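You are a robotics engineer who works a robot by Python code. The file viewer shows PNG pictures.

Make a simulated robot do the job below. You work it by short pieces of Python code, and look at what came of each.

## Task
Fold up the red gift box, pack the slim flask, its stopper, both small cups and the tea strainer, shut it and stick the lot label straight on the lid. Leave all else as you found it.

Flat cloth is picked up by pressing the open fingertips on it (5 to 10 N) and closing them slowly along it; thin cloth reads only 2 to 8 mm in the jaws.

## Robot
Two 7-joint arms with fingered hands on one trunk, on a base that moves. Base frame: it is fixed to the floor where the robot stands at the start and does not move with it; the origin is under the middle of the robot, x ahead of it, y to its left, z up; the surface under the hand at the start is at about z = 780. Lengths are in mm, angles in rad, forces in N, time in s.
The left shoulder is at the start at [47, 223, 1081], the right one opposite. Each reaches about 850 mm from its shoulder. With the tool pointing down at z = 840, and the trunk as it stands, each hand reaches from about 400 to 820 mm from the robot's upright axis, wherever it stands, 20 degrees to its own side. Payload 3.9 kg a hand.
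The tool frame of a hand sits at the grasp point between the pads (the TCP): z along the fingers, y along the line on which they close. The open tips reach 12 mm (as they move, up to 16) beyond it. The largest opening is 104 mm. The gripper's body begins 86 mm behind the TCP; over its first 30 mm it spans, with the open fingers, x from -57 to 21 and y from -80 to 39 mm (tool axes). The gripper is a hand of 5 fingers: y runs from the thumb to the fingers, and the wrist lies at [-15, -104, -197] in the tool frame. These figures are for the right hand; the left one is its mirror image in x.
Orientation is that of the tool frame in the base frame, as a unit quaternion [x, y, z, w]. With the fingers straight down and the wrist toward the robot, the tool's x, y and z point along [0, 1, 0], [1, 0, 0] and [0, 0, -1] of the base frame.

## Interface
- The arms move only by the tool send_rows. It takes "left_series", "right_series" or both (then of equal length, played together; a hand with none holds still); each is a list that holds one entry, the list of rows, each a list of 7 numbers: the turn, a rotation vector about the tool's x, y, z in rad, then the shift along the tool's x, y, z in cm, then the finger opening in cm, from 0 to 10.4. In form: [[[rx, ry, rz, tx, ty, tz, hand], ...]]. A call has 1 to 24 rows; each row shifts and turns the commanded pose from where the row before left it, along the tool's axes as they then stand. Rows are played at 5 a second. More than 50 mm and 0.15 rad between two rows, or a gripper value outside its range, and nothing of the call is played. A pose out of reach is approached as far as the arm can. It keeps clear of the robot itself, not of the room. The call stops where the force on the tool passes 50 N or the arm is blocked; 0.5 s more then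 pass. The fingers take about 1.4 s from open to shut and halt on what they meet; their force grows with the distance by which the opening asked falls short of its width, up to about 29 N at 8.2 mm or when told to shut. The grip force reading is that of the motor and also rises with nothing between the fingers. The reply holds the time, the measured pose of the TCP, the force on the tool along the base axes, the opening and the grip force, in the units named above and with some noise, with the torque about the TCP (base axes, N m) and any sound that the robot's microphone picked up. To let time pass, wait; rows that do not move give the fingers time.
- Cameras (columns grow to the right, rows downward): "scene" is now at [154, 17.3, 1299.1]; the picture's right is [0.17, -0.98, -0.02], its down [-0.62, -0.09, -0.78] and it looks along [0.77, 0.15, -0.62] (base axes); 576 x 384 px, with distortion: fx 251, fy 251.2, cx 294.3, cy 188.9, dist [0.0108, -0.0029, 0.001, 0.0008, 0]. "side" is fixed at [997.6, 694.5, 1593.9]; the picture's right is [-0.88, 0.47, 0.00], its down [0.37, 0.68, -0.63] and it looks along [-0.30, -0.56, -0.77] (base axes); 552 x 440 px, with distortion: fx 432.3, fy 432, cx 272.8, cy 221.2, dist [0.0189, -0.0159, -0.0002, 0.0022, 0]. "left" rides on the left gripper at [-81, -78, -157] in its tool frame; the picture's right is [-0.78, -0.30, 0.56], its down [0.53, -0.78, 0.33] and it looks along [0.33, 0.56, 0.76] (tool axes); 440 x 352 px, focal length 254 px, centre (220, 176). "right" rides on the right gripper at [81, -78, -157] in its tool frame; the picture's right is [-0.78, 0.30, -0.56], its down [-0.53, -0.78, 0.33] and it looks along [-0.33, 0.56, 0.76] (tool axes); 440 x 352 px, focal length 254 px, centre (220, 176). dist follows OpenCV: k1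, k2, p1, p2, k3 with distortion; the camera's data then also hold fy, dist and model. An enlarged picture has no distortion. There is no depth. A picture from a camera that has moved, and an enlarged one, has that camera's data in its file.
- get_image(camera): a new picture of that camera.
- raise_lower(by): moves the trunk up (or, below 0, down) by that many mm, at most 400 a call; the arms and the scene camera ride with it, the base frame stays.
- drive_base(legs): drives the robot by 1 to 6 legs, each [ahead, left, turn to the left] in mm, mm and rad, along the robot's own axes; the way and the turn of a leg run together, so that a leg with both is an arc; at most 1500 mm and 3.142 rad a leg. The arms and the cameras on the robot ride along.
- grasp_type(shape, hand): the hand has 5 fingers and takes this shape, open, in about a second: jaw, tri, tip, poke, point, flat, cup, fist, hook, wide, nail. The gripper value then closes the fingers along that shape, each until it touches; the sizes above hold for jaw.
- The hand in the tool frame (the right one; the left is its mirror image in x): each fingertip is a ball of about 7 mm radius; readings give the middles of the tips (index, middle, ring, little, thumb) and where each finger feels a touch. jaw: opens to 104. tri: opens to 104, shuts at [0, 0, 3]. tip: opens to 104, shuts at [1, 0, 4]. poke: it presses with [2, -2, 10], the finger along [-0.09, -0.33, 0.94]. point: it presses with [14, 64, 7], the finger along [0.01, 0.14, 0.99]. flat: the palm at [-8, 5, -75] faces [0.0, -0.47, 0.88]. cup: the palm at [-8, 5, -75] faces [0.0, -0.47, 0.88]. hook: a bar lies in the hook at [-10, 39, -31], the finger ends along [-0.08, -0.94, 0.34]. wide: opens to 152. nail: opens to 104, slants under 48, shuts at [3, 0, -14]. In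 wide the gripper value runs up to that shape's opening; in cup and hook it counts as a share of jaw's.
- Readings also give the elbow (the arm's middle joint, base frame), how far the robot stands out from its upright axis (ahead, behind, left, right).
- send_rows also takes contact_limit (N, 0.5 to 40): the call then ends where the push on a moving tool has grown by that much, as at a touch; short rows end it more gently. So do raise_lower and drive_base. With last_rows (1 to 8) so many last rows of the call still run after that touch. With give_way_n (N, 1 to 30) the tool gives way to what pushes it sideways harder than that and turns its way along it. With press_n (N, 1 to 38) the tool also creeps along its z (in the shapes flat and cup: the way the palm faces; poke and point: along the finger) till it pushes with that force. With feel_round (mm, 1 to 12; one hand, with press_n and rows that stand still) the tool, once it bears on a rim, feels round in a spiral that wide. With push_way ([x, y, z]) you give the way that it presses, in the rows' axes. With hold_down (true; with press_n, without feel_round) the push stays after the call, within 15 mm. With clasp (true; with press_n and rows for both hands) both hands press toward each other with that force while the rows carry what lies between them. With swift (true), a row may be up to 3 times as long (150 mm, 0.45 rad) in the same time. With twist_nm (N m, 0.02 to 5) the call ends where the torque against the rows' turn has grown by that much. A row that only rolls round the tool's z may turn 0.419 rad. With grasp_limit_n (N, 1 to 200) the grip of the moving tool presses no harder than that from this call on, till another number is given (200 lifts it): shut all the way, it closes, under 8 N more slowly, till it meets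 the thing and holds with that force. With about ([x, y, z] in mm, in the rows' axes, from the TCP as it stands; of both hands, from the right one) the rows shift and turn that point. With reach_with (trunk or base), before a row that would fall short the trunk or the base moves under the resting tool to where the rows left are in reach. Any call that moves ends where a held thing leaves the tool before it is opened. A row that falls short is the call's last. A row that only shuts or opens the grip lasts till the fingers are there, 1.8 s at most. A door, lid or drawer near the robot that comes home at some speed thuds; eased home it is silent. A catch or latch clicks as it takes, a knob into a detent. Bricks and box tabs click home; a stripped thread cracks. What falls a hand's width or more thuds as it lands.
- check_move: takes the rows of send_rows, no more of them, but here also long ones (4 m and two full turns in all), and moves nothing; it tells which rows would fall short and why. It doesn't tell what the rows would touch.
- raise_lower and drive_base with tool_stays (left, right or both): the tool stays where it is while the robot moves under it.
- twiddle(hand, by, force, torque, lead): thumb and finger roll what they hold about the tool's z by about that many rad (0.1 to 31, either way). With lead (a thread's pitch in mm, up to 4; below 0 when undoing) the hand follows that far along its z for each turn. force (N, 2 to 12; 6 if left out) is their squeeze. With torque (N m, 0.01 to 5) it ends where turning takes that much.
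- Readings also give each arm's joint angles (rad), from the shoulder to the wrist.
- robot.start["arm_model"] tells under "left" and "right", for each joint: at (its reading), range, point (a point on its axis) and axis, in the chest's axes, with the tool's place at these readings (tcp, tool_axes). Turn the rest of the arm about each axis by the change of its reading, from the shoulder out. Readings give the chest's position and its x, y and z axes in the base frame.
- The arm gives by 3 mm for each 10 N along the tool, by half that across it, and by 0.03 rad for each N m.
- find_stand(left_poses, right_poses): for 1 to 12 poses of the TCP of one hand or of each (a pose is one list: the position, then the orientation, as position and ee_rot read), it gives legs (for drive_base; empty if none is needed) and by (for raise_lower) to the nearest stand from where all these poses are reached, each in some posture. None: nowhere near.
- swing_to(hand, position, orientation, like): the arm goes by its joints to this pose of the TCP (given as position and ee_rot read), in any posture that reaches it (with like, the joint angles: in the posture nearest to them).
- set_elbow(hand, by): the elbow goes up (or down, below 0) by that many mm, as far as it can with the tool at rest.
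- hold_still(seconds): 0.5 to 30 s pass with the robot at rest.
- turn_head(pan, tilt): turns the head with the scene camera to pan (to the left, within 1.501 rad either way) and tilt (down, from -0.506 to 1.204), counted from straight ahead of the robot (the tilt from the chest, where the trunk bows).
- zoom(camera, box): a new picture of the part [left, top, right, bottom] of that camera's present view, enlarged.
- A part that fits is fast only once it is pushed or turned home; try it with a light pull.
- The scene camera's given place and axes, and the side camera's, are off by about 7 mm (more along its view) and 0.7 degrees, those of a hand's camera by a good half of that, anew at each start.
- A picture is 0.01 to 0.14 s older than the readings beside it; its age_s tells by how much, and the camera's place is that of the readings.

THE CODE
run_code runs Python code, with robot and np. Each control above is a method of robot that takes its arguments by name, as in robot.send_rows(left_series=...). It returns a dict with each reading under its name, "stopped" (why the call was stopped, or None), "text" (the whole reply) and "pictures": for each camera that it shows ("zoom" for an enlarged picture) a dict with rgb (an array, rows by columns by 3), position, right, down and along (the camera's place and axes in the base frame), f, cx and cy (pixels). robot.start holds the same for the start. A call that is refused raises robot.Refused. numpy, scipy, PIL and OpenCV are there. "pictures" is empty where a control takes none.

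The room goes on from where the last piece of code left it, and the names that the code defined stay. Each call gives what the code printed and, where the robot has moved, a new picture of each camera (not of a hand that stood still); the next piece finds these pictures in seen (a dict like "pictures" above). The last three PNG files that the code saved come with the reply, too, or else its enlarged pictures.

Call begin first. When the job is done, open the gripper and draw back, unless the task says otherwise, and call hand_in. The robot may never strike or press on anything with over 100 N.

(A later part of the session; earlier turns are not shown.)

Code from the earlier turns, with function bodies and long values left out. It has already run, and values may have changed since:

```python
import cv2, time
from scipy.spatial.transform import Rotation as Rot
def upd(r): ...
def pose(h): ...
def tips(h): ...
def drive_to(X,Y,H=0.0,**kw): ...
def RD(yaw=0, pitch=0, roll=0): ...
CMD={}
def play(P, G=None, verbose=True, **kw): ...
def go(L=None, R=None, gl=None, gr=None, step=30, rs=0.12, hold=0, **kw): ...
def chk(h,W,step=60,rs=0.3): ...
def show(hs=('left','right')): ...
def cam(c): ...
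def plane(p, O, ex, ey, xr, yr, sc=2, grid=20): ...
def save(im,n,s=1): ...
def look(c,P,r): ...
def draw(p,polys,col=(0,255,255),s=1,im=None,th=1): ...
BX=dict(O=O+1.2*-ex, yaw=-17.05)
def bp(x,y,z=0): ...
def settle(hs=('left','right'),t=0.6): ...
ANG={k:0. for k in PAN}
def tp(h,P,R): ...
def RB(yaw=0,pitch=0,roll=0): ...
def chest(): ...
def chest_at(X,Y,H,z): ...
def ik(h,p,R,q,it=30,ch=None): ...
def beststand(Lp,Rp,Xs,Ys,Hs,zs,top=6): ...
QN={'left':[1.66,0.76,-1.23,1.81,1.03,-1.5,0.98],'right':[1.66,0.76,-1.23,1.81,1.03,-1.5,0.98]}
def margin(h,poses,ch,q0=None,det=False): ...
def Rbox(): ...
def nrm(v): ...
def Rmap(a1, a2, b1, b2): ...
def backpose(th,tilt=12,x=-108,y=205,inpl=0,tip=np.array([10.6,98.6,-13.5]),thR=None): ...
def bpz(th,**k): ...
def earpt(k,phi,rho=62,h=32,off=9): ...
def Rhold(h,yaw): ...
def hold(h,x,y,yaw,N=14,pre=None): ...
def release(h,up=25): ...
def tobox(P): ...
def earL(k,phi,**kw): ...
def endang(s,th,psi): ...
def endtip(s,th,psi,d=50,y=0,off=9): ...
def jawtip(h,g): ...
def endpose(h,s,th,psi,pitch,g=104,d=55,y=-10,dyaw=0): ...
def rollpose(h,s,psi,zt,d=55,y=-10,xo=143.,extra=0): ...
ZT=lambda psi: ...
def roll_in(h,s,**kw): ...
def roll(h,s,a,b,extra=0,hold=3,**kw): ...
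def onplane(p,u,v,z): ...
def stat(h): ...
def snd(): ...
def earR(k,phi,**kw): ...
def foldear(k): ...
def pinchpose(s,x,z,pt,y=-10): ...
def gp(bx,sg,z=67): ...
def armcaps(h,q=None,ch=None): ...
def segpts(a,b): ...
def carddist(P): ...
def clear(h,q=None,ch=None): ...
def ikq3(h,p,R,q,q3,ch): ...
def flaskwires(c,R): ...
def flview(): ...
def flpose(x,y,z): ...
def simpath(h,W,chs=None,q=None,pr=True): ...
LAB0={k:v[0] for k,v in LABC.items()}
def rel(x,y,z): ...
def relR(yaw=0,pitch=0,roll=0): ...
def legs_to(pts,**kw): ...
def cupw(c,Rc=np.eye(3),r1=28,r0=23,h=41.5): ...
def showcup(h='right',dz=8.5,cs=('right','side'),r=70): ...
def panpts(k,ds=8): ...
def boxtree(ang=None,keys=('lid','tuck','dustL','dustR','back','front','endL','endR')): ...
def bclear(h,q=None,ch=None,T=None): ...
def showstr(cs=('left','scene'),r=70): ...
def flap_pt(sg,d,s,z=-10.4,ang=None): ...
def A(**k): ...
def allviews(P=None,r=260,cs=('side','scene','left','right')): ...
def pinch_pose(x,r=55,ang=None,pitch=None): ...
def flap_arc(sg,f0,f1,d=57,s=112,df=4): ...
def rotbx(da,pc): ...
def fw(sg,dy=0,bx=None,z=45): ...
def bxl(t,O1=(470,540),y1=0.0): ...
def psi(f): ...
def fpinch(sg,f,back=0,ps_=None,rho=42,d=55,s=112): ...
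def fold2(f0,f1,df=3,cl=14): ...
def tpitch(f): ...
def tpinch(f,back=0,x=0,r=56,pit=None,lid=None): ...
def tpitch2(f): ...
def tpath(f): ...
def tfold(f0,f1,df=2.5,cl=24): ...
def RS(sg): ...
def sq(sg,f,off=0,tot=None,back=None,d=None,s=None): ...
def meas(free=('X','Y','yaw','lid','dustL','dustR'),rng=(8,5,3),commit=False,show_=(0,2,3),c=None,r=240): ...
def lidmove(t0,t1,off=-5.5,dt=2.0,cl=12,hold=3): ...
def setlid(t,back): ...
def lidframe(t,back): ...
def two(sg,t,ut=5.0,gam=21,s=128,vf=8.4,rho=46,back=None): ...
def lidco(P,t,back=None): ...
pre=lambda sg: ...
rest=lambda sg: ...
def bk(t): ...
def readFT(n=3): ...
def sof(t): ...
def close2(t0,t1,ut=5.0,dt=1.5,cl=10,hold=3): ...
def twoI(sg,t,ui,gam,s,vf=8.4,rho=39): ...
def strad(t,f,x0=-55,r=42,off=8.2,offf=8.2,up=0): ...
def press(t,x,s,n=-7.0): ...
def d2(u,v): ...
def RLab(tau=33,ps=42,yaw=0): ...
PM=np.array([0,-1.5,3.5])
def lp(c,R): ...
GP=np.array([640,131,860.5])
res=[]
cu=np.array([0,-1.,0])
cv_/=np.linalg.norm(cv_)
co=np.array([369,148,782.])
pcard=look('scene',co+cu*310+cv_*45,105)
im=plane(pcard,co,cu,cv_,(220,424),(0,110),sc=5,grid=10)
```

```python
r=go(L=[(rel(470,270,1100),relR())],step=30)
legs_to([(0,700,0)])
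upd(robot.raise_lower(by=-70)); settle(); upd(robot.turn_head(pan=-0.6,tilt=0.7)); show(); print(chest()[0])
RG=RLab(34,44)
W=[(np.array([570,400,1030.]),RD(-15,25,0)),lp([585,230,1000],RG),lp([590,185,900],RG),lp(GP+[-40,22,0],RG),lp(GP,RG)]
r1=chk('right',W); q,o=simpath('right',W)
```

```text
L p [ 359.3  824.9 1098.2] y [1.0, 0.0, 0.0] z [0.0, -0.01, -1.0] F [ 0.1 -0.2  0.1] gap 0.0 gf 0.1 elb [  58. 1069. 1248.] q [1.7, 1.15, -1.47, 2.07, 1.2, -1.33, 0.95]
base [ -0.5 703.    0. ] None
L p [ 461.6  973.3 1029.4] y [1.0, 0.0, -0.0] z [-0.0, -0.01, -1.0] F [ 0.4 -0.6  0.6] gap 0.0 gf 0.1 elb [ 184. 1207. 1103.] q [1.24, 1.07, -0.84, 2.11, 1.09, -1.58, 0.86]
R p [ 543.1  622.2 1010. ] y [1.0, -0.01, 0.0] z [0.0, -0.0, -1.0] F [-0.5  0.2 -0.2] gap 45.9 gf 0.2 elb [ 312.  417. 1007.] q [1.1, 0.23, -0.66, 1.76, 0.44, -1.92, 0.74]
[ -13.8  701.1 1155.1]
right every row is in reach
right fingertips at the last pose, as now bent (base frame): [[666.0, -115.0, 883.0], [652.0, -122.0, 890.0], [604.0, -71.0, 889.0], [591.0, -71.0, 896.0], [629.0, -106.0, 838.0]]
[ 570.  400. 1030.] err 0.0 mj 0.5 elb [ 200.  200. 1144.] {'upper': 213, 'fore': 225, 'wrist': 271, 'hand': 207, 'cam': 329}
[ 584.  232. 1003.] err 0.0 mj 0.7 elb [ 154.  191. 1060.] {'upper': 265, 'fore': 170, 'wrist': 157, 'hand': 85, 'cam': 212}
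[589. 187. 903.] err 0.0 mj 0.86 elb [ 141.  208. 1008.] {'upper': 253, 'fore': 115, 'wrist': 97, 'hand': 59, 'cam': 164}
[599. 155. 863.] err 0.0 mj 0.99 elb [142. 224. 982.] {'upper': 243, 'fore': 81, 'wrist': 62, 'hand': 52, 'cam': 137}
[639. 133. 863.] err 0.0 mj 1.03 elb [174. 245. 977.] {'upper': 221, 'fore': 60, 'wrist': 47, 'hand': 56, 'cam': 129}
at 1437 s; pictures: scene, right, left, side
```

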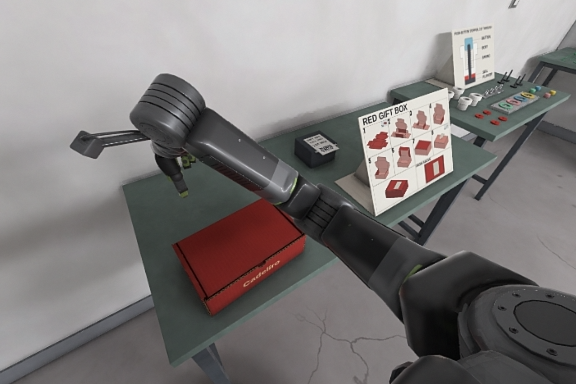

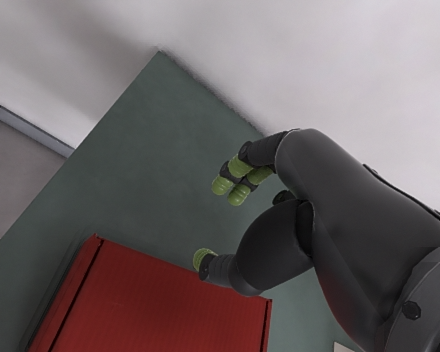

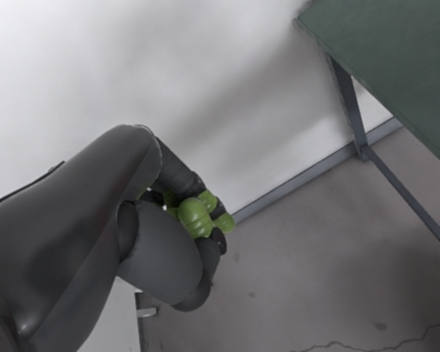

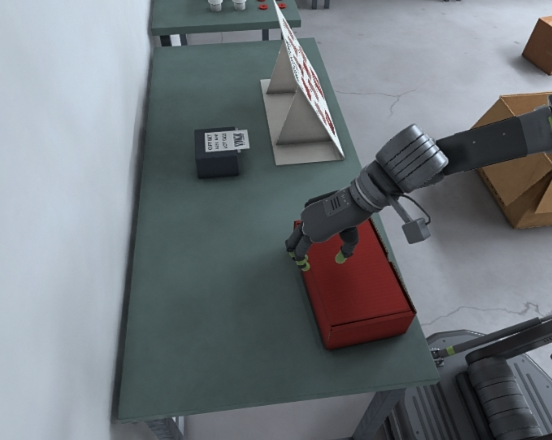

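```python
def both(): print(clear('right'),bclear('right'))
r=go(R=W[:2],step=25,rs=0.1,gr=36); both(); settle(['right'])
r=go(R=[lp([592,185,930],RG)],step=15); both()
r=go(R=[lp([598,165,885],RG)],step=10,contact_limit=4); both(); settle(['right'])
r=go(R=[lp(GP+[-40,20,1],RG)],step=8,hold=2,contact_limit=3); both()
print(tips('right').round(1))
pa=look('right',GP,70); pb=look('side',GP+[-30,30,0],130)
LW=[np.array([LAB0[k] for k in ('farR','farL','nearL','nearR','farR')])]
save(np.hstack([cv2.resize(draw(pa,LW),(550,440)),draw(pb,LW)[:440]]),'a.png',1.3)
```

```text
R p [ 582.4  230.3 1004.4] y [0.56, -0.0, 0.83] z [0.6, -0.7, -0.4] F [ 0.4 -0.4 -0.3] gap 36.2 gf 0.1 elb [126. 228. 967.] q [0.45, 0.9, -0.47, 1.82, -0.72, -1.09, 1.08]
{'upper': 251, 'fore': 174, 'wrist': 163, 'hand': 84, 'cam': 212} {'upper': 265, 'fore': 97, 'wrist': 66, 'hand': 99, 'cam': 84}
R p [591.1 187.  932.4] y [0.56, 0.0, 0.83] z [0.6, -0.69, -0.4] F [-0.4  0.7 -0.2] gap 36.2 gf 0.0 elb [116. 229. 956.] q [0.38, 0.88, -0.48, 1.59, -0.91, -0.94, 1.36]
{'upper': 258, 'fore': 120, 'wrist': 103, 'hand': 50, 'cam': 163} {'upper': 271, 'fore': 61, 'wrist': 46, 'hand': 63, 'cam': 41}
R p [597.8 167.4 884.4] y [0.56, 0.0, 0.83] z [0.6, -0.69, -0.4] F [ 0.1 -0.1 -1.1] gap 36.2 gf 0.0 elb [122. 241. 949.] q [0.39, 0.84, -0.53, 1.41, -1.05, -0.89, 1.53]
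{'upper': 251, 'fore': 95, 'wrist': 77, 'hand': 51, 'cam': 144} {'upper': 259, 'fore': 61, 'wrist': 51, 'hand': 63, 'cam': 50}
R p [597.9 152.9 866.5] y [0.56, -0.0, 0.83] z [0.6, -0.7, -0.4] F [-0.4 -0.1  0.3] gap 36.2 gf 0.1 elb [122. 244. 941.] q [0.4, 0.82, -0.54, 1.32, -1.12, -0.87, 1.63]
  >> None ['left_mean force: [0.06, -0.16, -0.04]', 'right_mean force: [-0.13, 0.18, 0.19]']
{'upper': 249, 'fore': 81, 'wrist': 62, 'hand': 48, 'cam': 133} {'upper': 254, 'fore': 71, 'wrist': 55, 'hand': 73, 'cam': 65}
[[619.2 156.3 882.2]
 [609.  144.  889.4]
 [546.9 173.4 892.7]
 [535.3 170.1 899.2]
 [585.6 151.1 843.3]]
at 1449 s; pictures: scene, right, side, a.png
```

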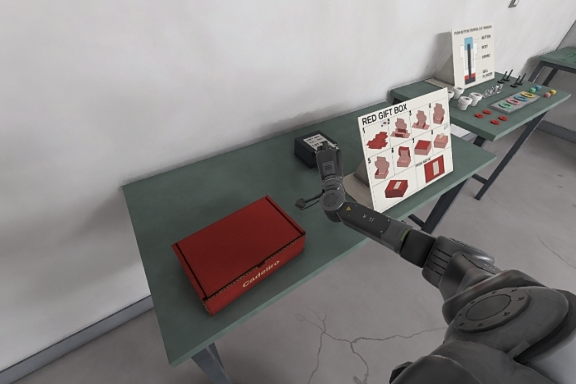

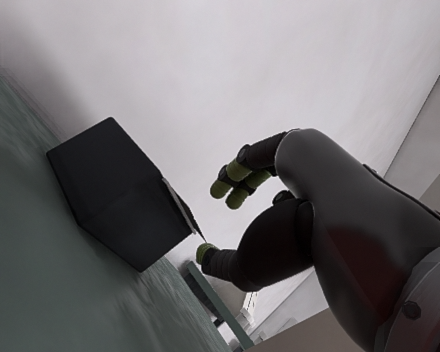

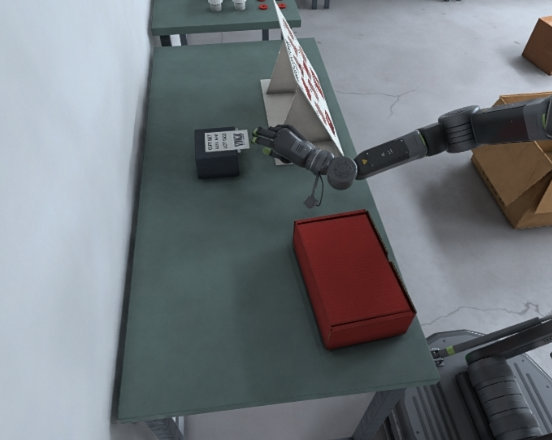

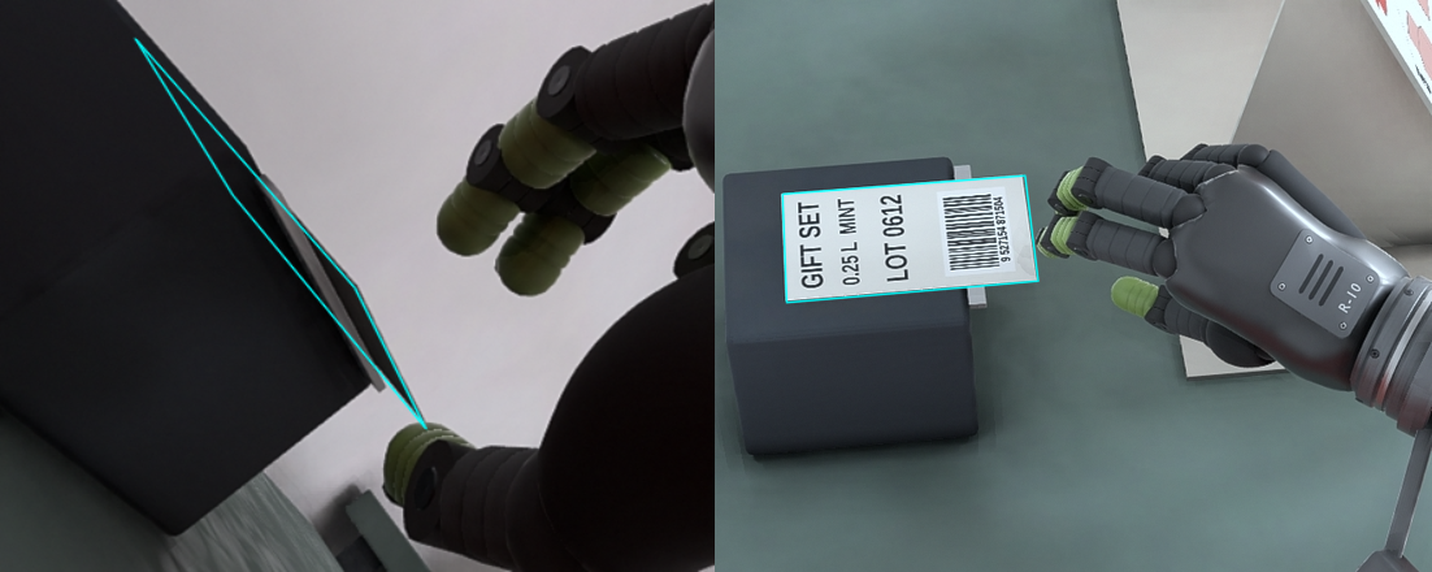

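```python
settle(['right'])
GP=np.array([639.5,130,860.0])
r=go(R=[lp(GP+[-12,4,-1],RG)],step=5,hold=1,contact_limit=2.5); settle(['right'])
r=go(R=[lp(GP,RG)],step=3,hold=3,contact_limit=2.5); both()
print(tips('right')[[0,1,4]].round(1), pose('right')[0]+pose('right')[1]@PM)
pa=look('right',GP,60); pb=look('side',GP+[0,0,0],90)
save(np.hstack([cv2.resize(draw(pa,LW),(550,440)),pb['rgb'][:440]]),'a.png',1.3)
```

```text
R p [626.1 137.3 859.1] y [0.56, -0.0, 0.83] z [0.59, -0.7, -0.4] F [-0.1  0.2  0.6] gap 36.2 gf 0.0 elb [153. 260. 946.] q [0.51, 0.76, -0.56, 1.14, -1.2, -0.79, 1.71]
R p [639.4 130.8 863.5] y [0.57, -0.01, 0.82] z [0.59, -0.7, -0.41] F [-0.1 -0.6 -0.7] gap 36.2 gf 0.1 elb [164. 265. 947.] q [0.56, 0.74, -0.57, 1.08, -1.21, -0.75, 1.72]
  >> None ['left_mean force: [0.3, -0.15, -0.33]', 'right_mean force: [0.03, -0.01, -0.29]']
{'upper': 224, 'fore': 60, 'wrist': 46, 'hand': 56, 'cam': 126} {'upper': 213, 'fore': 92, 'wrist': 78, 'hand': 99, 'cam': 91}
[[660.8 134.  879. ]
 [650.6 121.7 886.3]
 [626.9 129.1 840.4]] [640.6 128.4 860.8]
at 1453 s; pictures: scene, right, side, a.png
```

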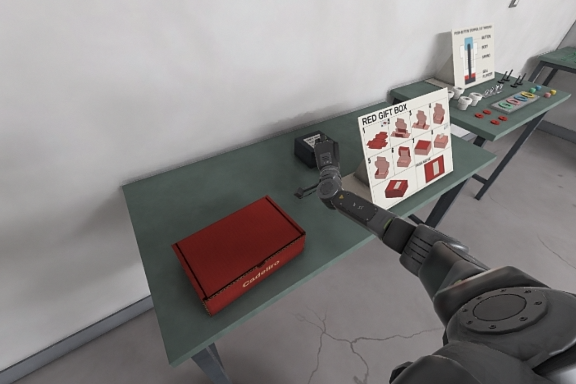

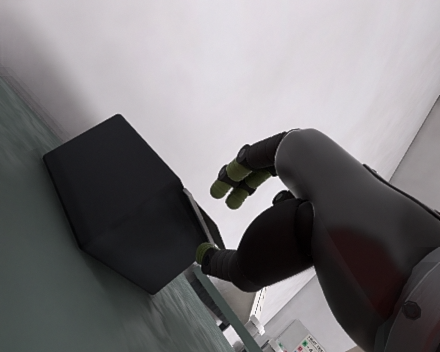

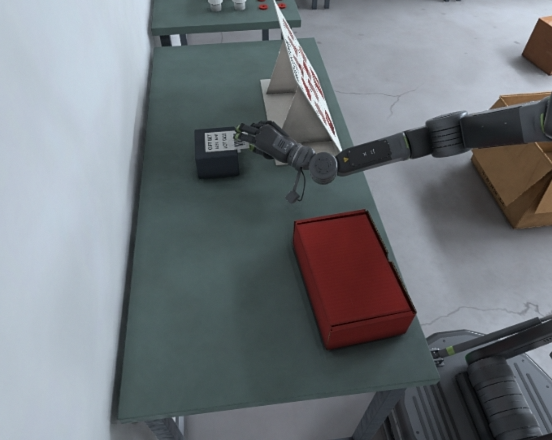

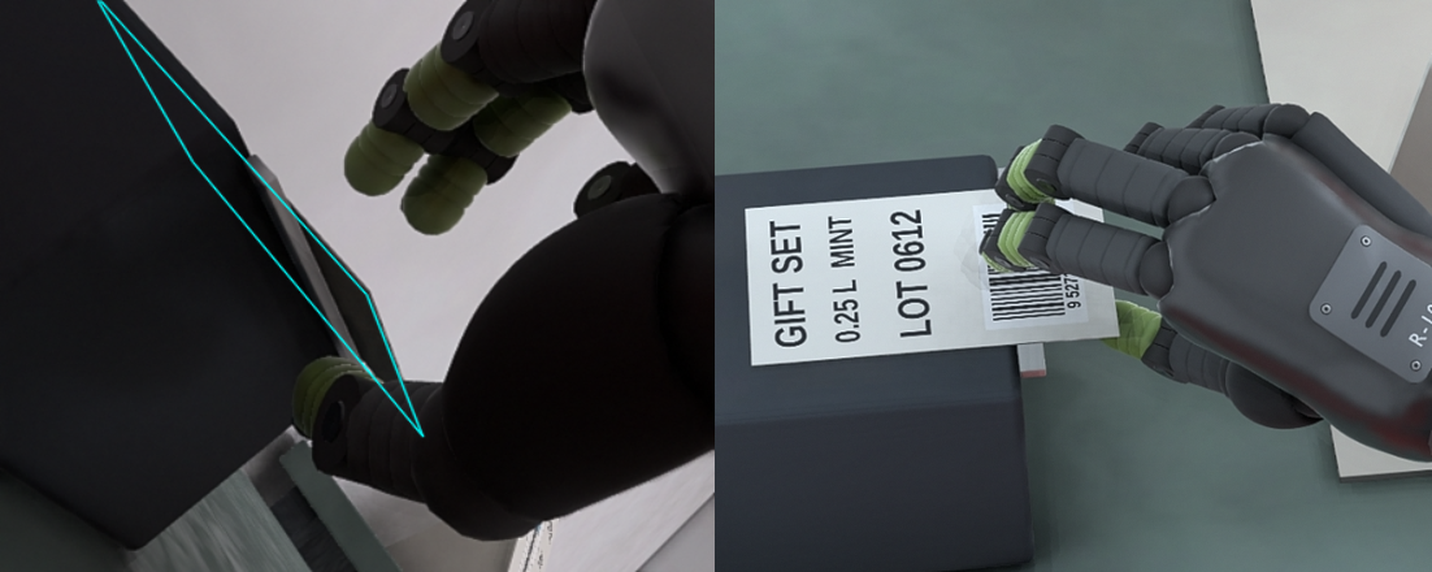

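```python
r=play({'right':[CMD['right']]*6},{'right':[26,18,12,0,0,0]},grasp_limit_n=14); snd()
print(tips('right')[[0,1,4]].round(1))
def labviews(c=None,r=90,ovl=True):
    c=pose('right')[0]+[40,-15,0] if c is None else c
    pa=look('right',c,r); pb=look('side',c,r); pc=look('scene',c,r)
    ims=[draw(p,LW) if ovl else p['rgb'] for p in (pa,pb,pc)]
    save(np.hstack([cv2.resize(i,(550,440)) for i in ims]),'a.png',1); return pa,pb,pc
pa,pb,pc_=labviews(np.array([675,115,860.]),80)
```

```text
R p [638.1 131.4 861.9] y [0.56, -0.01, 0.83] z [0.59, -0.69, -0.41] F [ 0.5 -1.1  1.8] gap 1.8 gf 14.6 elb [164. 265. 947.] q [0.56, 0.74, -0.57, 1.08, -1.22, -0.75, 1.73]
  >> None ['left_mean force: [-0.07, -0.12, 0.03]', 'right_mean force: [0.18, 0.07, 0.38]', 'right_touch: [[9.7, 5.1, 5.1], [-5.3, 0.2, 8.4], -, -, [-0.9, -4.5, -2.6]]']
[[650.7 134.5 863. ]
 [634.8 123.9 867.2]
 [635.2 130.7 853.8]]
at 1457 s; pictures: scene, right, side, a.png
```

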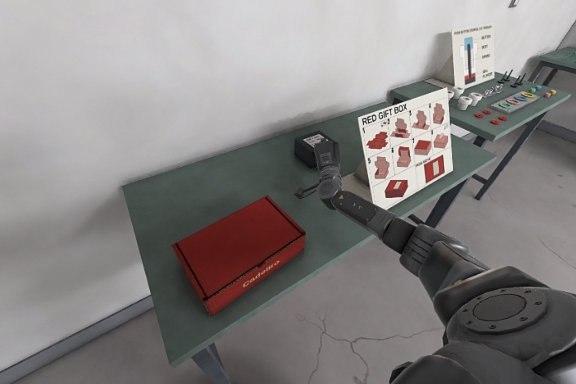

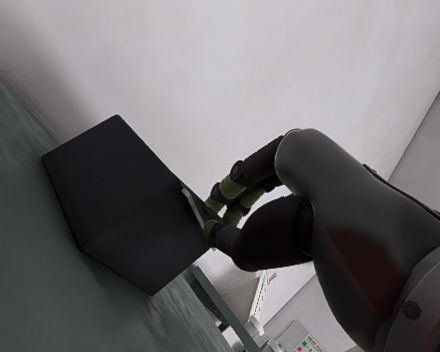

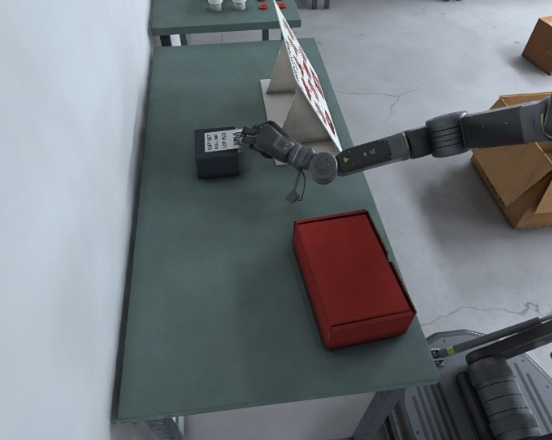

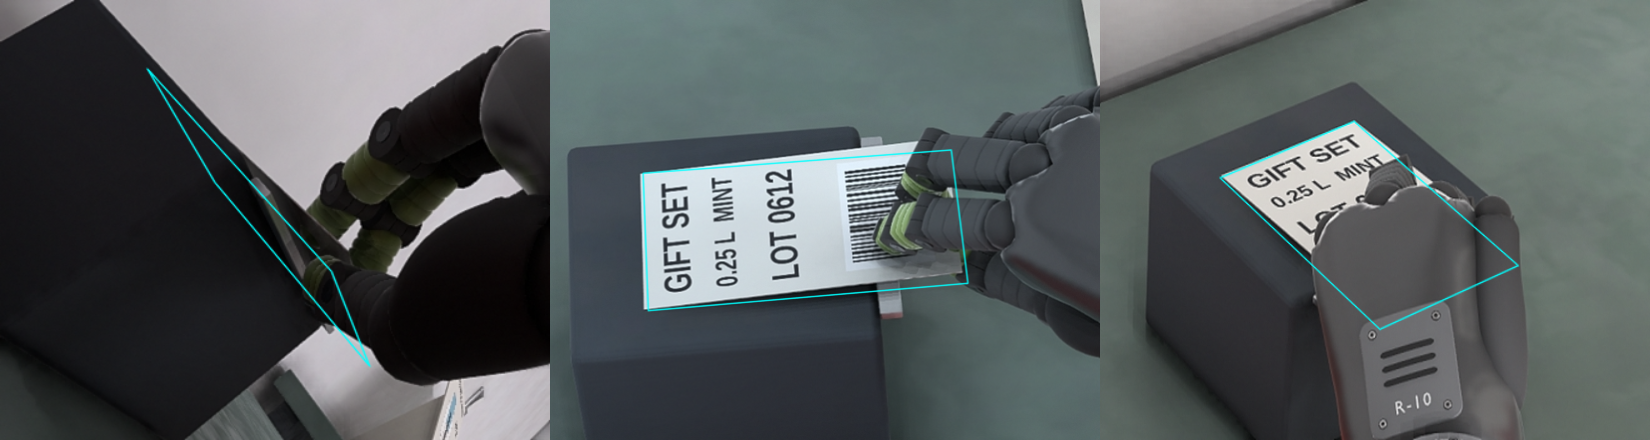

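```python
settle(['right'])
c0=pose('right')[0]+pose('right')[1]@PM; far=np.array([742,c0[1],856.5]); Lr=np.linalg.norm(far-c0); a0=np.degrees(np.arcsin((c0[2]-856.5)/Lr))
arc=lambda a:far+Lr*np.array([-np.cos(np.radians(a)),0,np.sin(np.radians(a))])
W=[lp(arc(a),RG) for a in np.linspace(a0,24,12)[1:]]
r=play({'right':W+W[-1:]*3},contact_limit=8); snd(); both()
print(tips('right')[[0,1,4]].round(1))
pa,pb,pc_=labviews(np.array([680,115,878.]),85)
```

```text
R p [648.2 132.2 902.7] y [0.56, 0.0, 0.83] z [0.6, -0.69, -0.4] F [-0.8 -0.2  0.2] gap 0.5 gf 14.0 elb [164. 255. 954.] q [0.58, 0.78, -0.53, 1.16, -1.11, -0.72, 1.59]
  >> None ['left_mean force: [0.01, 0.15, 0.16]', 'right_mean force: [-0.01, -0.2, -0.11]', 'right_touch: [[9.9, 1.8, 3.5], [-9.7, -0.4, 1.6], -, -, [-0.8, -1.4, 2.6]]']
{'upper': 223, 'fore': 58, 'wrist': 44, 'hand': 47, 'cam': 120} {'upper': 218, 'fore': 103, 'wrist': 95, 'hand': 107, 'cam': 91}
[[658.9 136.3 901.9]
 [645.  124.7 908. ]
 [645.4 129.7 897.7]]
at 1461 s; pictures: scene, right, side, a.png
```

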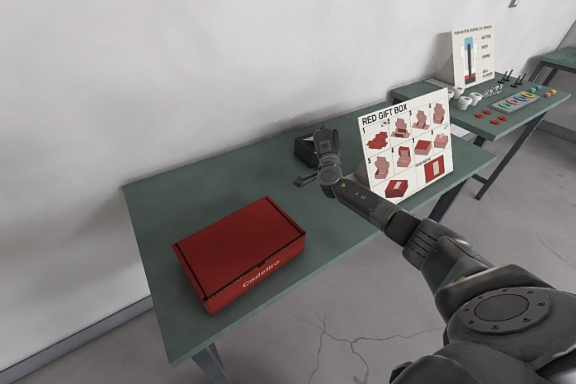

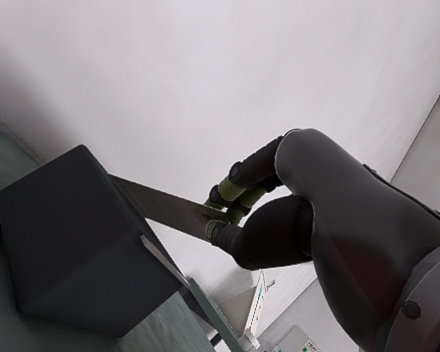

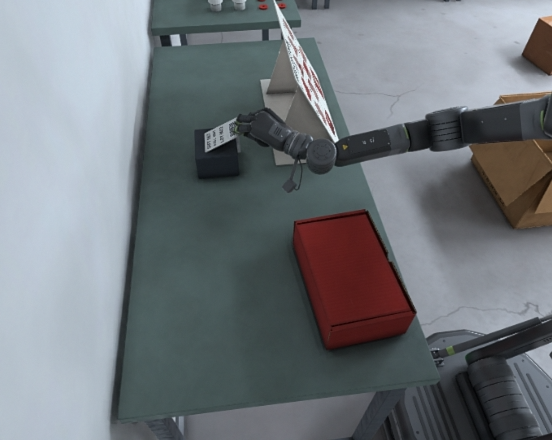

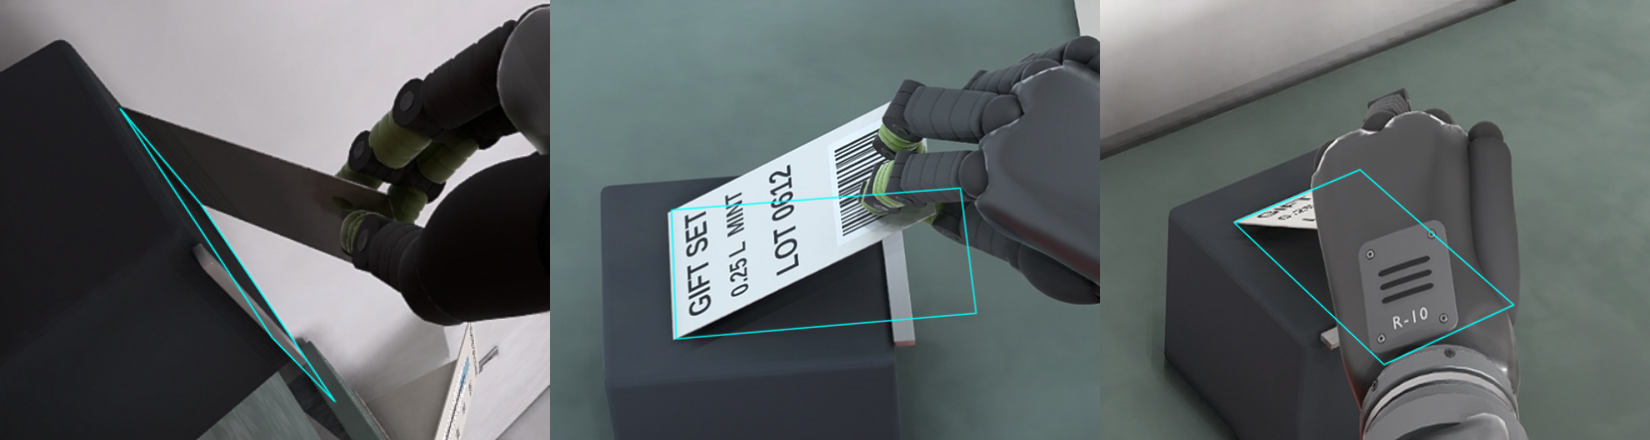

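```python
W=[lp(arc(a),RG) for a in np.linspace(24,34,5)[1:]]
c1=arc(34); W+=[lp(c1+np.array([0,0.3,1])*k,RG) for k in np.linspace(0,45,10)[1:]]
r=play({'right':W+W[-1:]*3},contact_limit=8); snd(); both()
print(tips('right')[[0,1,4]].round(1))
pa,pb,pc_=labviews(c1+[35,0,20],100)
```

```text
R p [656.8 144.5 962.1] y [0.56, 0.0, 0.83] z [0.6, -0.69, -0.4] F [0.2 0.4 0.4] gap 1.3 gf 13.6 elb [169. 242. 972.] q [0.63, 0.82, -0.52, 1.3, -0.88, -0.75, 1.34]
  >> None ['left_mean force: [0.33, 0.05, 0.05]', 'right_mean force: [0.15, -0.2, 0.07]', 'right_touch: [[10.1, -0.4, 3.3], [-8.8, -1.4, 1.2], -, -, [-0.1, -1.1, 2.0]]']
{'upper': 223, 'fore': 71, 'wrist': 58, 'hand': 42, 'cam': 125} {'upper': 226, 'fore': 120, 'wrist': 104, 'hand': 122, 'cam': 99}
[[667.5 148.7 961.3]
 [653.6 136.7 968.1]
 [654.9 143.7 956.5]]
at 1464 s; pictures: scene, right, side, a.png
```

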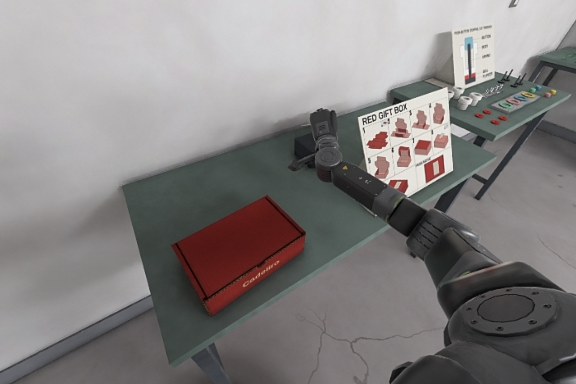

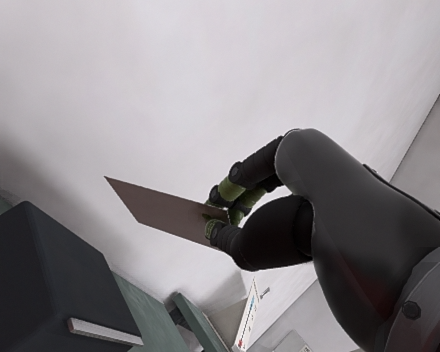

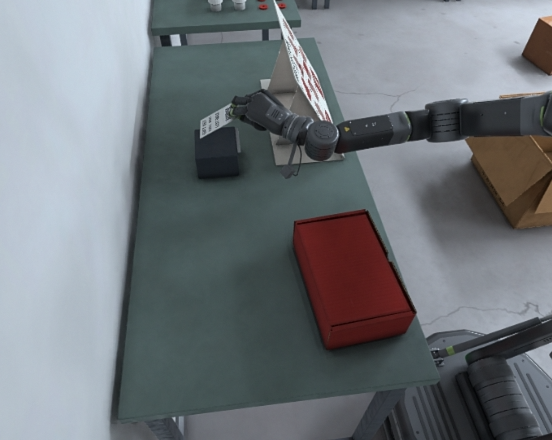

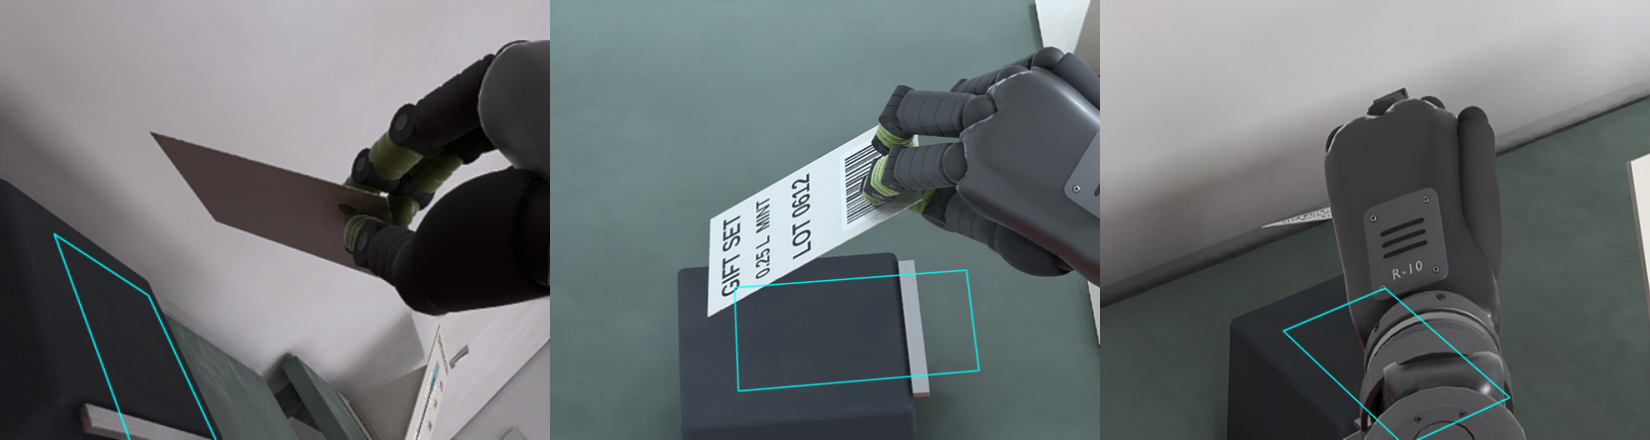

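```python
r=go(R=[lp([650,215,1000],RG),lp([620,330,1040],RG)],step=15,hold=1); both()
RP=RLab(34,44,BX['yaw'])
Rp=[lp(bp(3,-40,240),RP),lp(bp(3,-35,130),RP),lp(bp(3,-42,105),RP),lp(bp(-10,-100,110),RP)]
res=[]
for yl in (-30,-55):
  Lp=[tp('left',bp(20,48,160),RB(yl,0,0)),tp('left',bp(20,48,88),RB(yl,0,0)),tp('left',bp(20,-45,86),RB(yl,0,0))]
  print(yl); o=beststand(Lp,Rp,[-200,-150,-100,-50],[700,780,860],[-10,-20,-30,-40],[1080,1155],top=6)
```

```text
R p [ 617.8  332.9 1042.3] y [0.56, 0.0, 0.83] z [0.6, -0.69, -0.4] F [0.1 0.1 0. ] gap 0.1 gf 14.8 elb [199. 290. 947.] q [0.69, 0.65, -0.6, 1.81, -0.73, -1.23, 0.84]
  >> None ['right_touch: [[9.2, 0.7, 3.6], [-6.2, -2.3, 1.9], -, -, [0.3, -1.6, 1.8]]']
{'upper': 208, 'fore': 215, 'wrist': 260, 'hand': 189, 'cam': 309} {'upper': 171, 'fore': 98, 'wrist': 100, 'hand': 134, 'cam': 121}
-30
[0.52, 0.58, 0.52, -100.0, 860.0, -40.0, 1155.0]
[0.52, 0.56, 0.52, -100.0, 860.0, -40.0, 1080.0]
[0.48, 0.6, 0.48, -150.0, 780.0, -30.0, 1080.0]
[0.47, 0.47, 0.51, -100.0, 860.0, -30.0, 1080.0]
[0.44, 0.51, 0.44, -150.0, 860.0, -40.0, 1080.0]
[0.43, 0.48, 0.43, -150.0, 780.0, -30.0, 1155.0]
-55
[0.52, 0.6, 0.52, -100.0, 860.0, -40.0, 1080.0]
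[0.52, 0.59, 0.52, -100.0, 860.0, -40.0, 1155.0]
[0.48, 0.57, 0.48, -150.0, 780.0, -30.0, 1080.0]
[0.48, 0.48, 0.51, -100.0, 860.0, -30.0, 1080.0]
[0.44, 0.5, 0.44, -150.0, 860.0, -40.0, 1080.0]
[0.43, 0.44, 0.43, -150.0, 780.0, -30.0, 1155.0]
at 1468 s; pictures: scene, right, side
```

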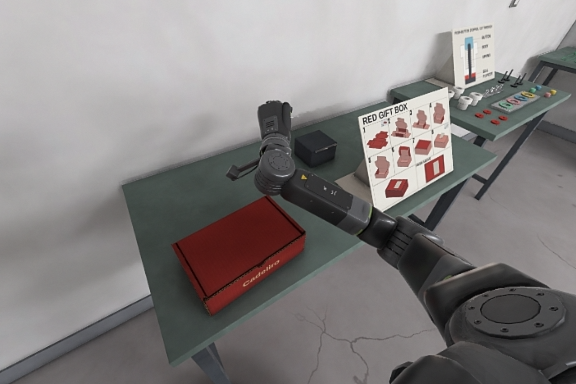

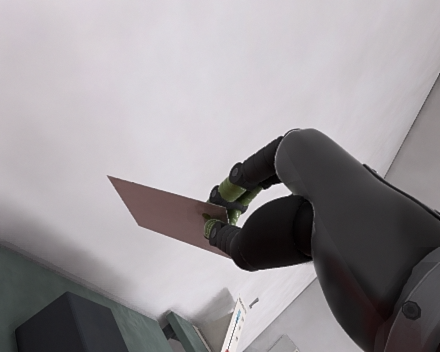

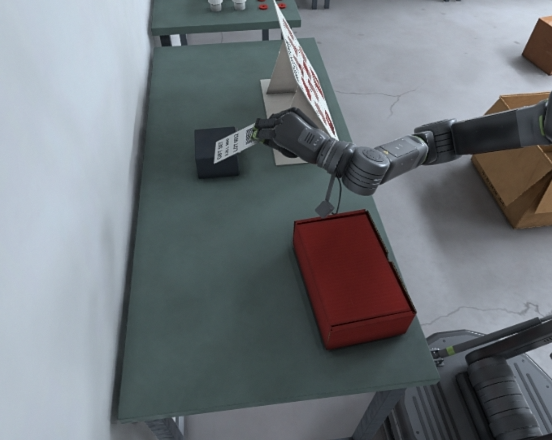

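```python
drive_to(-110,840,0.0); settle(); show(['right'])
r=go(R=[lp(bp(3,-10,250),RG)],step=15)
drive_to(-110,840,np.radians(-35),tool_stays='right'); settle(); show(); both()
upd(robot.turn_head(pan=0.1,tilt=0.65))
r1=chk('right',Rp)
```

```text
base [-108.8  836.4    0. ] None
R p [ 507.8  465.2 1043.5] y [0.56, 0.0, 0.83] z [0.59, -0.7, -0.4] F [-0.4  0.5  0.5] gap 0.1 gf 13.5 elb [ 86. 422. 945.] q [0.69, 0.65, -0.61, 1.81, -0.73, -1.23, 0.84]
  >> None ['left_mean force: [0.26, -0.44, 0.07]', 'right_mean force: [0.28, -0.11, -0.15]', 'right_touch: [[11.0, -0.3, 4.6], [-5.0, -1.9, 2.3], -, -, [0.1, -2.1, 2.3]]']
R p [ 443.4  539.1 1037.4] y [0.56, 0.0, 0.83] z [0.59, -0.7, -0.4] F [-0.1  0.2 -0.6] gap 1.2 gf 14.2 elb [ 79. 454. 918.] q [0.61, 0.56, -0.69, 2.04, -0.86, -1.45, 0.73]
  >> None ['right_touch: [[10.0, 0.2, 3.9], [-6.2, -2.7, 1.4], -, -, [-0.3, -2.0, 2.2]]']
base [-109.7  840.1   -0.6] None
L p [ 423.   791.1 1028.4] y [0.81, -0.58, 0.0] z [-0.0, -0.01, -1.0] F [-0.  -0.4  0. ] gap 0.0 gf 0.2 elb [ 334. 1141. 1101.] q [1.24, 1.07, -0.84, 2.11, 1.09, -1.59, 0.86]
R p [ 442.8  536.3 1037.1] y [0.56, -0.01, 0.83] z [0.59, -0.7, -0.4] F [ 0.  -0.3  0.5] gap 1.0 gf 14.2 elb [  4. 527. 944.] q [0.89, -0.05, -1.02, 1.49, -0.87, -1.11, 0.84]
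  >> None ['left_mean force: [0.13, -0.16, 0.43]', 'right_mean force: [0.53, 0.63, -0.2]', 'right_touch: [[10.5, 0.9, 3.9], [-5.1, -1.4, 2.4], -, -, [-0.5, -1.8, 2.1]]']
{'upper': 489, 'fore': 494, 'wrist': 501, 'hand': 409, 'cam': 543} {'upper': 313, 'fore': 151, 'wrist': 119, 'hand': 149, 'cam': 122}
right every row is in reach
right fingertips at the last pose, as now bent (base frame): [[537.0, 376.0, 898.0], [522.0, 371.0, 902.0], [480.0, 418.0, 931.0], [469.0, 415.0, 936.0], [524.0, 376.0, 891.0]]
at 1480 s; pictures: scene, right, left, side
```

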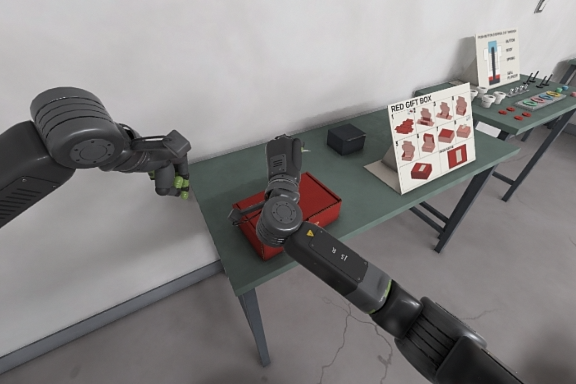

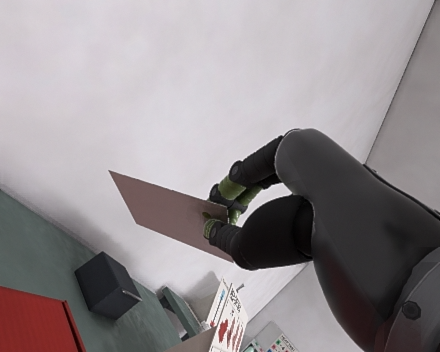

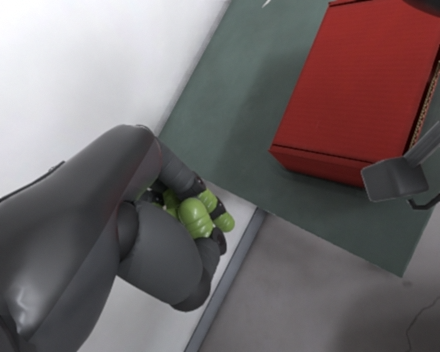

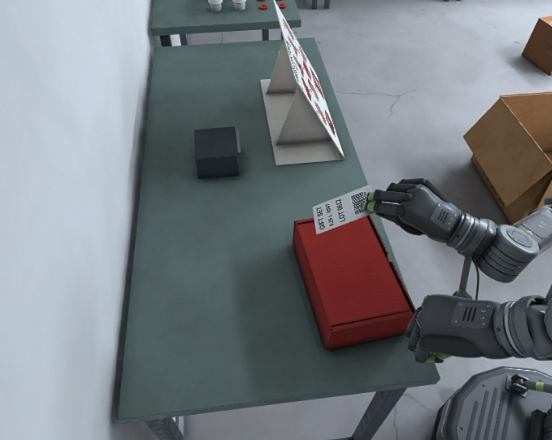

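```python
RLF=RB(-55,0,0)
r=go(L=[(np.array([540,760,1050.]),RD(-45))],step=20)
r=go(R=[lp(bp(3,-35,165),RP)],step=15,hold=1); both()
r=go(L=[tp('left',bp(-40,95,190),RLF)],step=20,hold=2); settle()
cL=bp(20,10,130)
pa=look('right',cL,85); pb=look('side',cL,110); pl_=look('left',cL,85); pc_=look('scene',cL,130)
save(np.hstack([pa['rgb'],pl_['rgb']]),'a.png',1.5)
save(np.hstack([pb['rgb'][:384],pc_['rgb']]),'b.png',1.5)
```

```text
L p [ 541.8  760.4 1050.2] y [0.71, -0.71, -0.0] z [-0.0, 0.0, -1.0] F [-0.   1.5  0.3] gap 0.0 gf 0.1 elb [ 356. 1084. 1108.] q [1.35, 0.89, -0.84, 1.57, 1.14, -1.47, 0.34]
  >> None ['right_touch: [[10.5, 1.1, 4.1], [-4.6, -1.8, 2.0], -, -, [0.2, -2.7, 3.6]]']
R p [419.8 535.9 954.4] y [0.56, 0.05, 0.83] z [0.66, -0.64, -0.4] F [-0.3 -0.8 -0.7] gap 0.0 gf 13.7 elb [-41. 501. 917.] q [0.79, 0.09, -1.14, 1.52, -0.96, -1.02, 1.06]
  >> None ['right_touch: [[10.1, 0.8, 4.1], [-5.3, -2.0, 2.1], -, -, [0.1, -1.7, 1.3]]']
{'upper': 498, 'fore': 481, 'wrist': 476, 'hand': 399, 'cam': 526} {'upper': 355, 'fore': 114, 'wrist': 89, 'hand': 80, 'cam': 55}
L p [550.5 590.7 978.1] y [0.65, -0.76, -0.0] z [-0.0, 0.0, -1.0] F [ 0.6 -0.2  0.2] gap 0.0 gf 0.1 elb [ 352.  938. 1094.] q [1.38, 0.44, -0.98, 1.1, 0.97, -1.26, 0.27]
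  >> None ['left_mean force: [-0.22, -0.12, -0.23]', 'right_mean force: [0.11, 0.22, 0.01]', 'right_touch: [[10.0, 1.5, 4.1], [-4.3, -2.1, 2.7], -, -, [-0.6, -2.4, 2.1]]']
at 1489 s; pictures: scene, right, left, side, a.png, b.png
```

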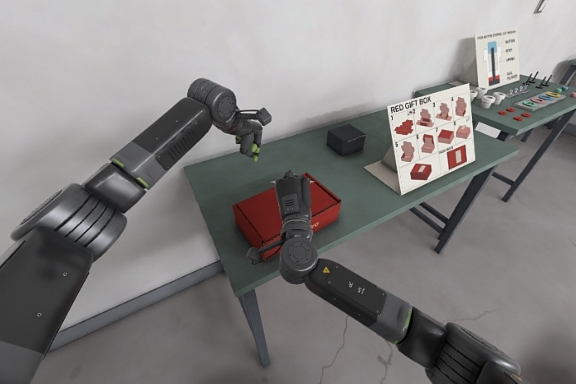

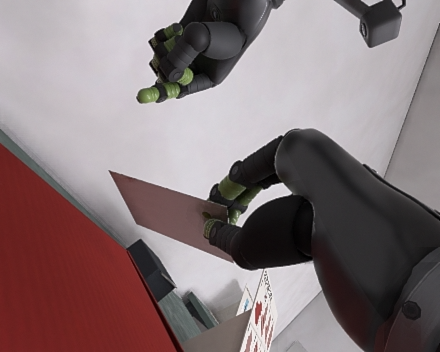

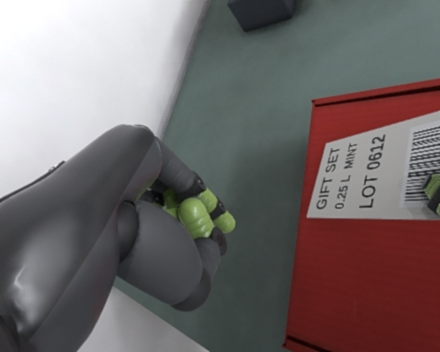

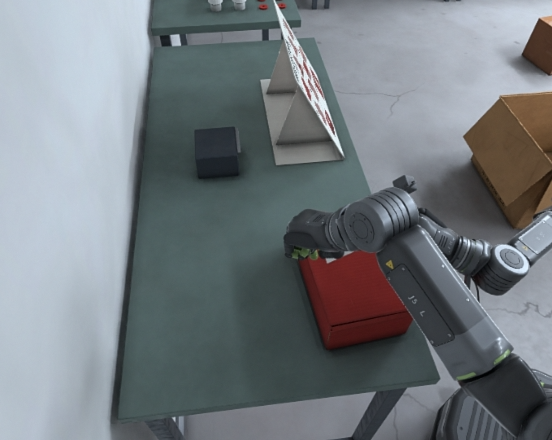

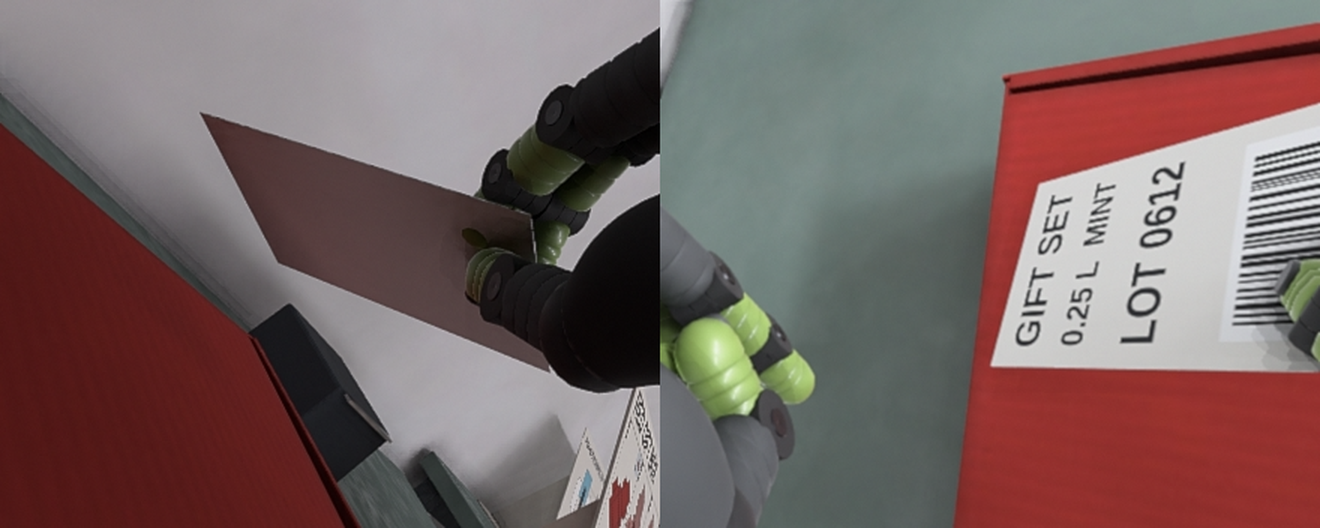

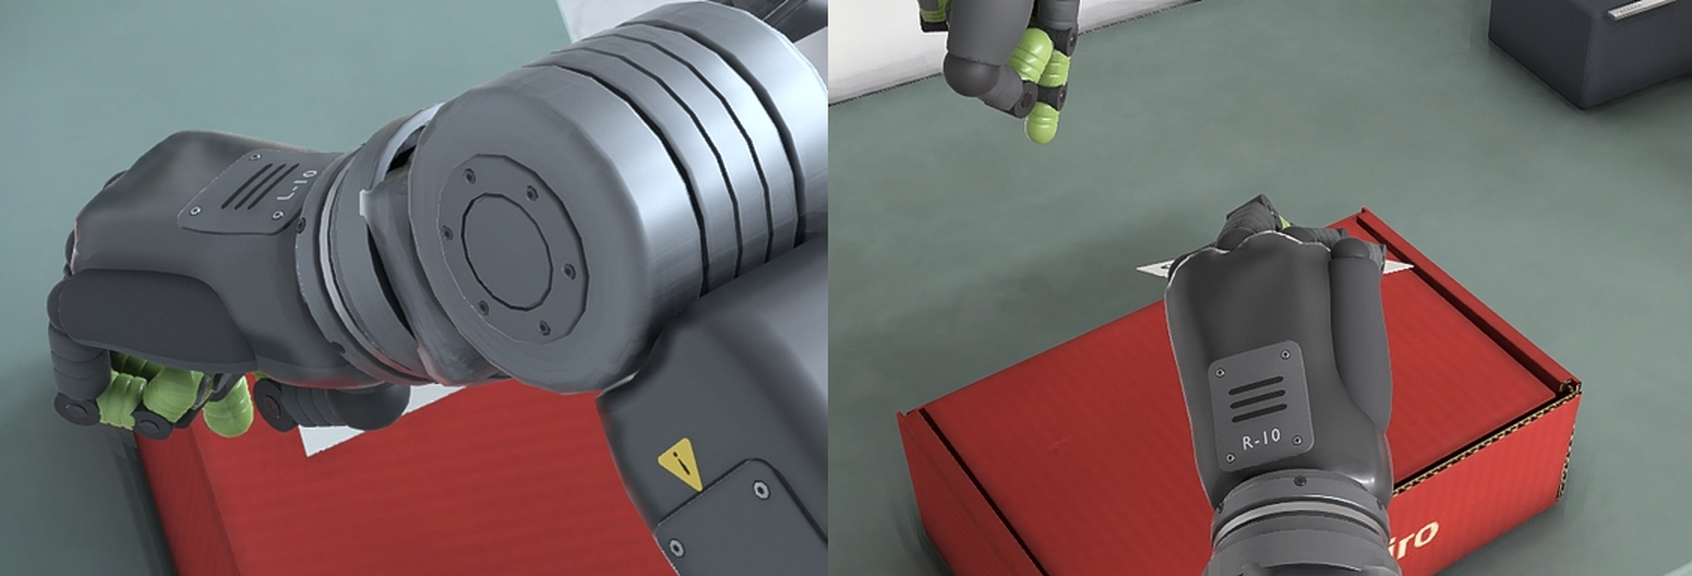

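```python
print(BX,ANG,PM,RG)
show()
```

```text
{'O': array([456.3, 540. , 784.9]), 'yaw': np.float64(5.418162535484351), 'tilt': [0, 0]} {'floor': 0.0, 'front': np.float64(86.09325929032114), 'back': 90, 'lid': 91, 'tuck': 88, 'endL': np.float64(90.33076538855875), 'stripL': 90, 'inL': 90, 'efL': 90, 'ebL': 90, 'dustL': 89, 'endR': 90, 'stripR': 90, 'inR': 90, 'efR': 90, 'ebR': 90, 'dustR': 89} [ 0.  -1.5  3.5] [[ 0.6  0.6  0.6]
 [ 0.7  0.  -0.7]
 [-0.4  0.8 -0.4]]
L p [550.6 590.8 978.1] y [0.65, -0.76, -0.0] z [-0.0, 0.0, -1.0] F [0.4 0.1 0.4] gap 0.0 gf 0.1 elb [ 352.  938. 1094.] q [1.38, 0.44, -0.98, 1.1, 0.97, -1.26, 0.27]
R p [419.2 536.1 953.3] y [0.56, 0.05, 0.83] z [0.66, -0.64, -0.4] F [ 0.9  0.2 -0.2] gap 0.0 gf 13.8 elb [-41. 502. 920.] q [0.79, 0.1, -1.14, 1.52, -0.97, -1.02, 1.06]
  >> None ['left_mean force: [-0.07, -0.33, -0.15]', 'right_mean force: [0.0, 0.11, 0.09]', 'right_touch: [[9.7, 1.3, 4.1], [-5.1, -1.8, 2.1], -, -, [0.5, -1.0, 1.9]]']
at 1489 s; pictures: none, as the robot has not moved
```

```python
np.set_printoptions(precision=3,suppress=True)
print(PM,RG,RP)
pa=cam('right');pl_=cam('left');pb=cam('side');pc_=cam('scene')
save(pa['rgb'],'a.png',2.5);save(pl_['rgb'],'b.png',2.5);save(pc_['rgb'],'c.png',2)
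```

```text
[ 0.  -1.5  3.5] [[ 0.576  0.559  0.596]
 [ 0.719  0.    -0.695]
 [-0.388  0.829 -0.402]] [[ 0.505  0.557  0.659]
 [ 0.771  0.053 -0.635]
 [-0.388  0.829 -0.402]]
at 1489 s; pictures: a.png, b.png, c.png
```

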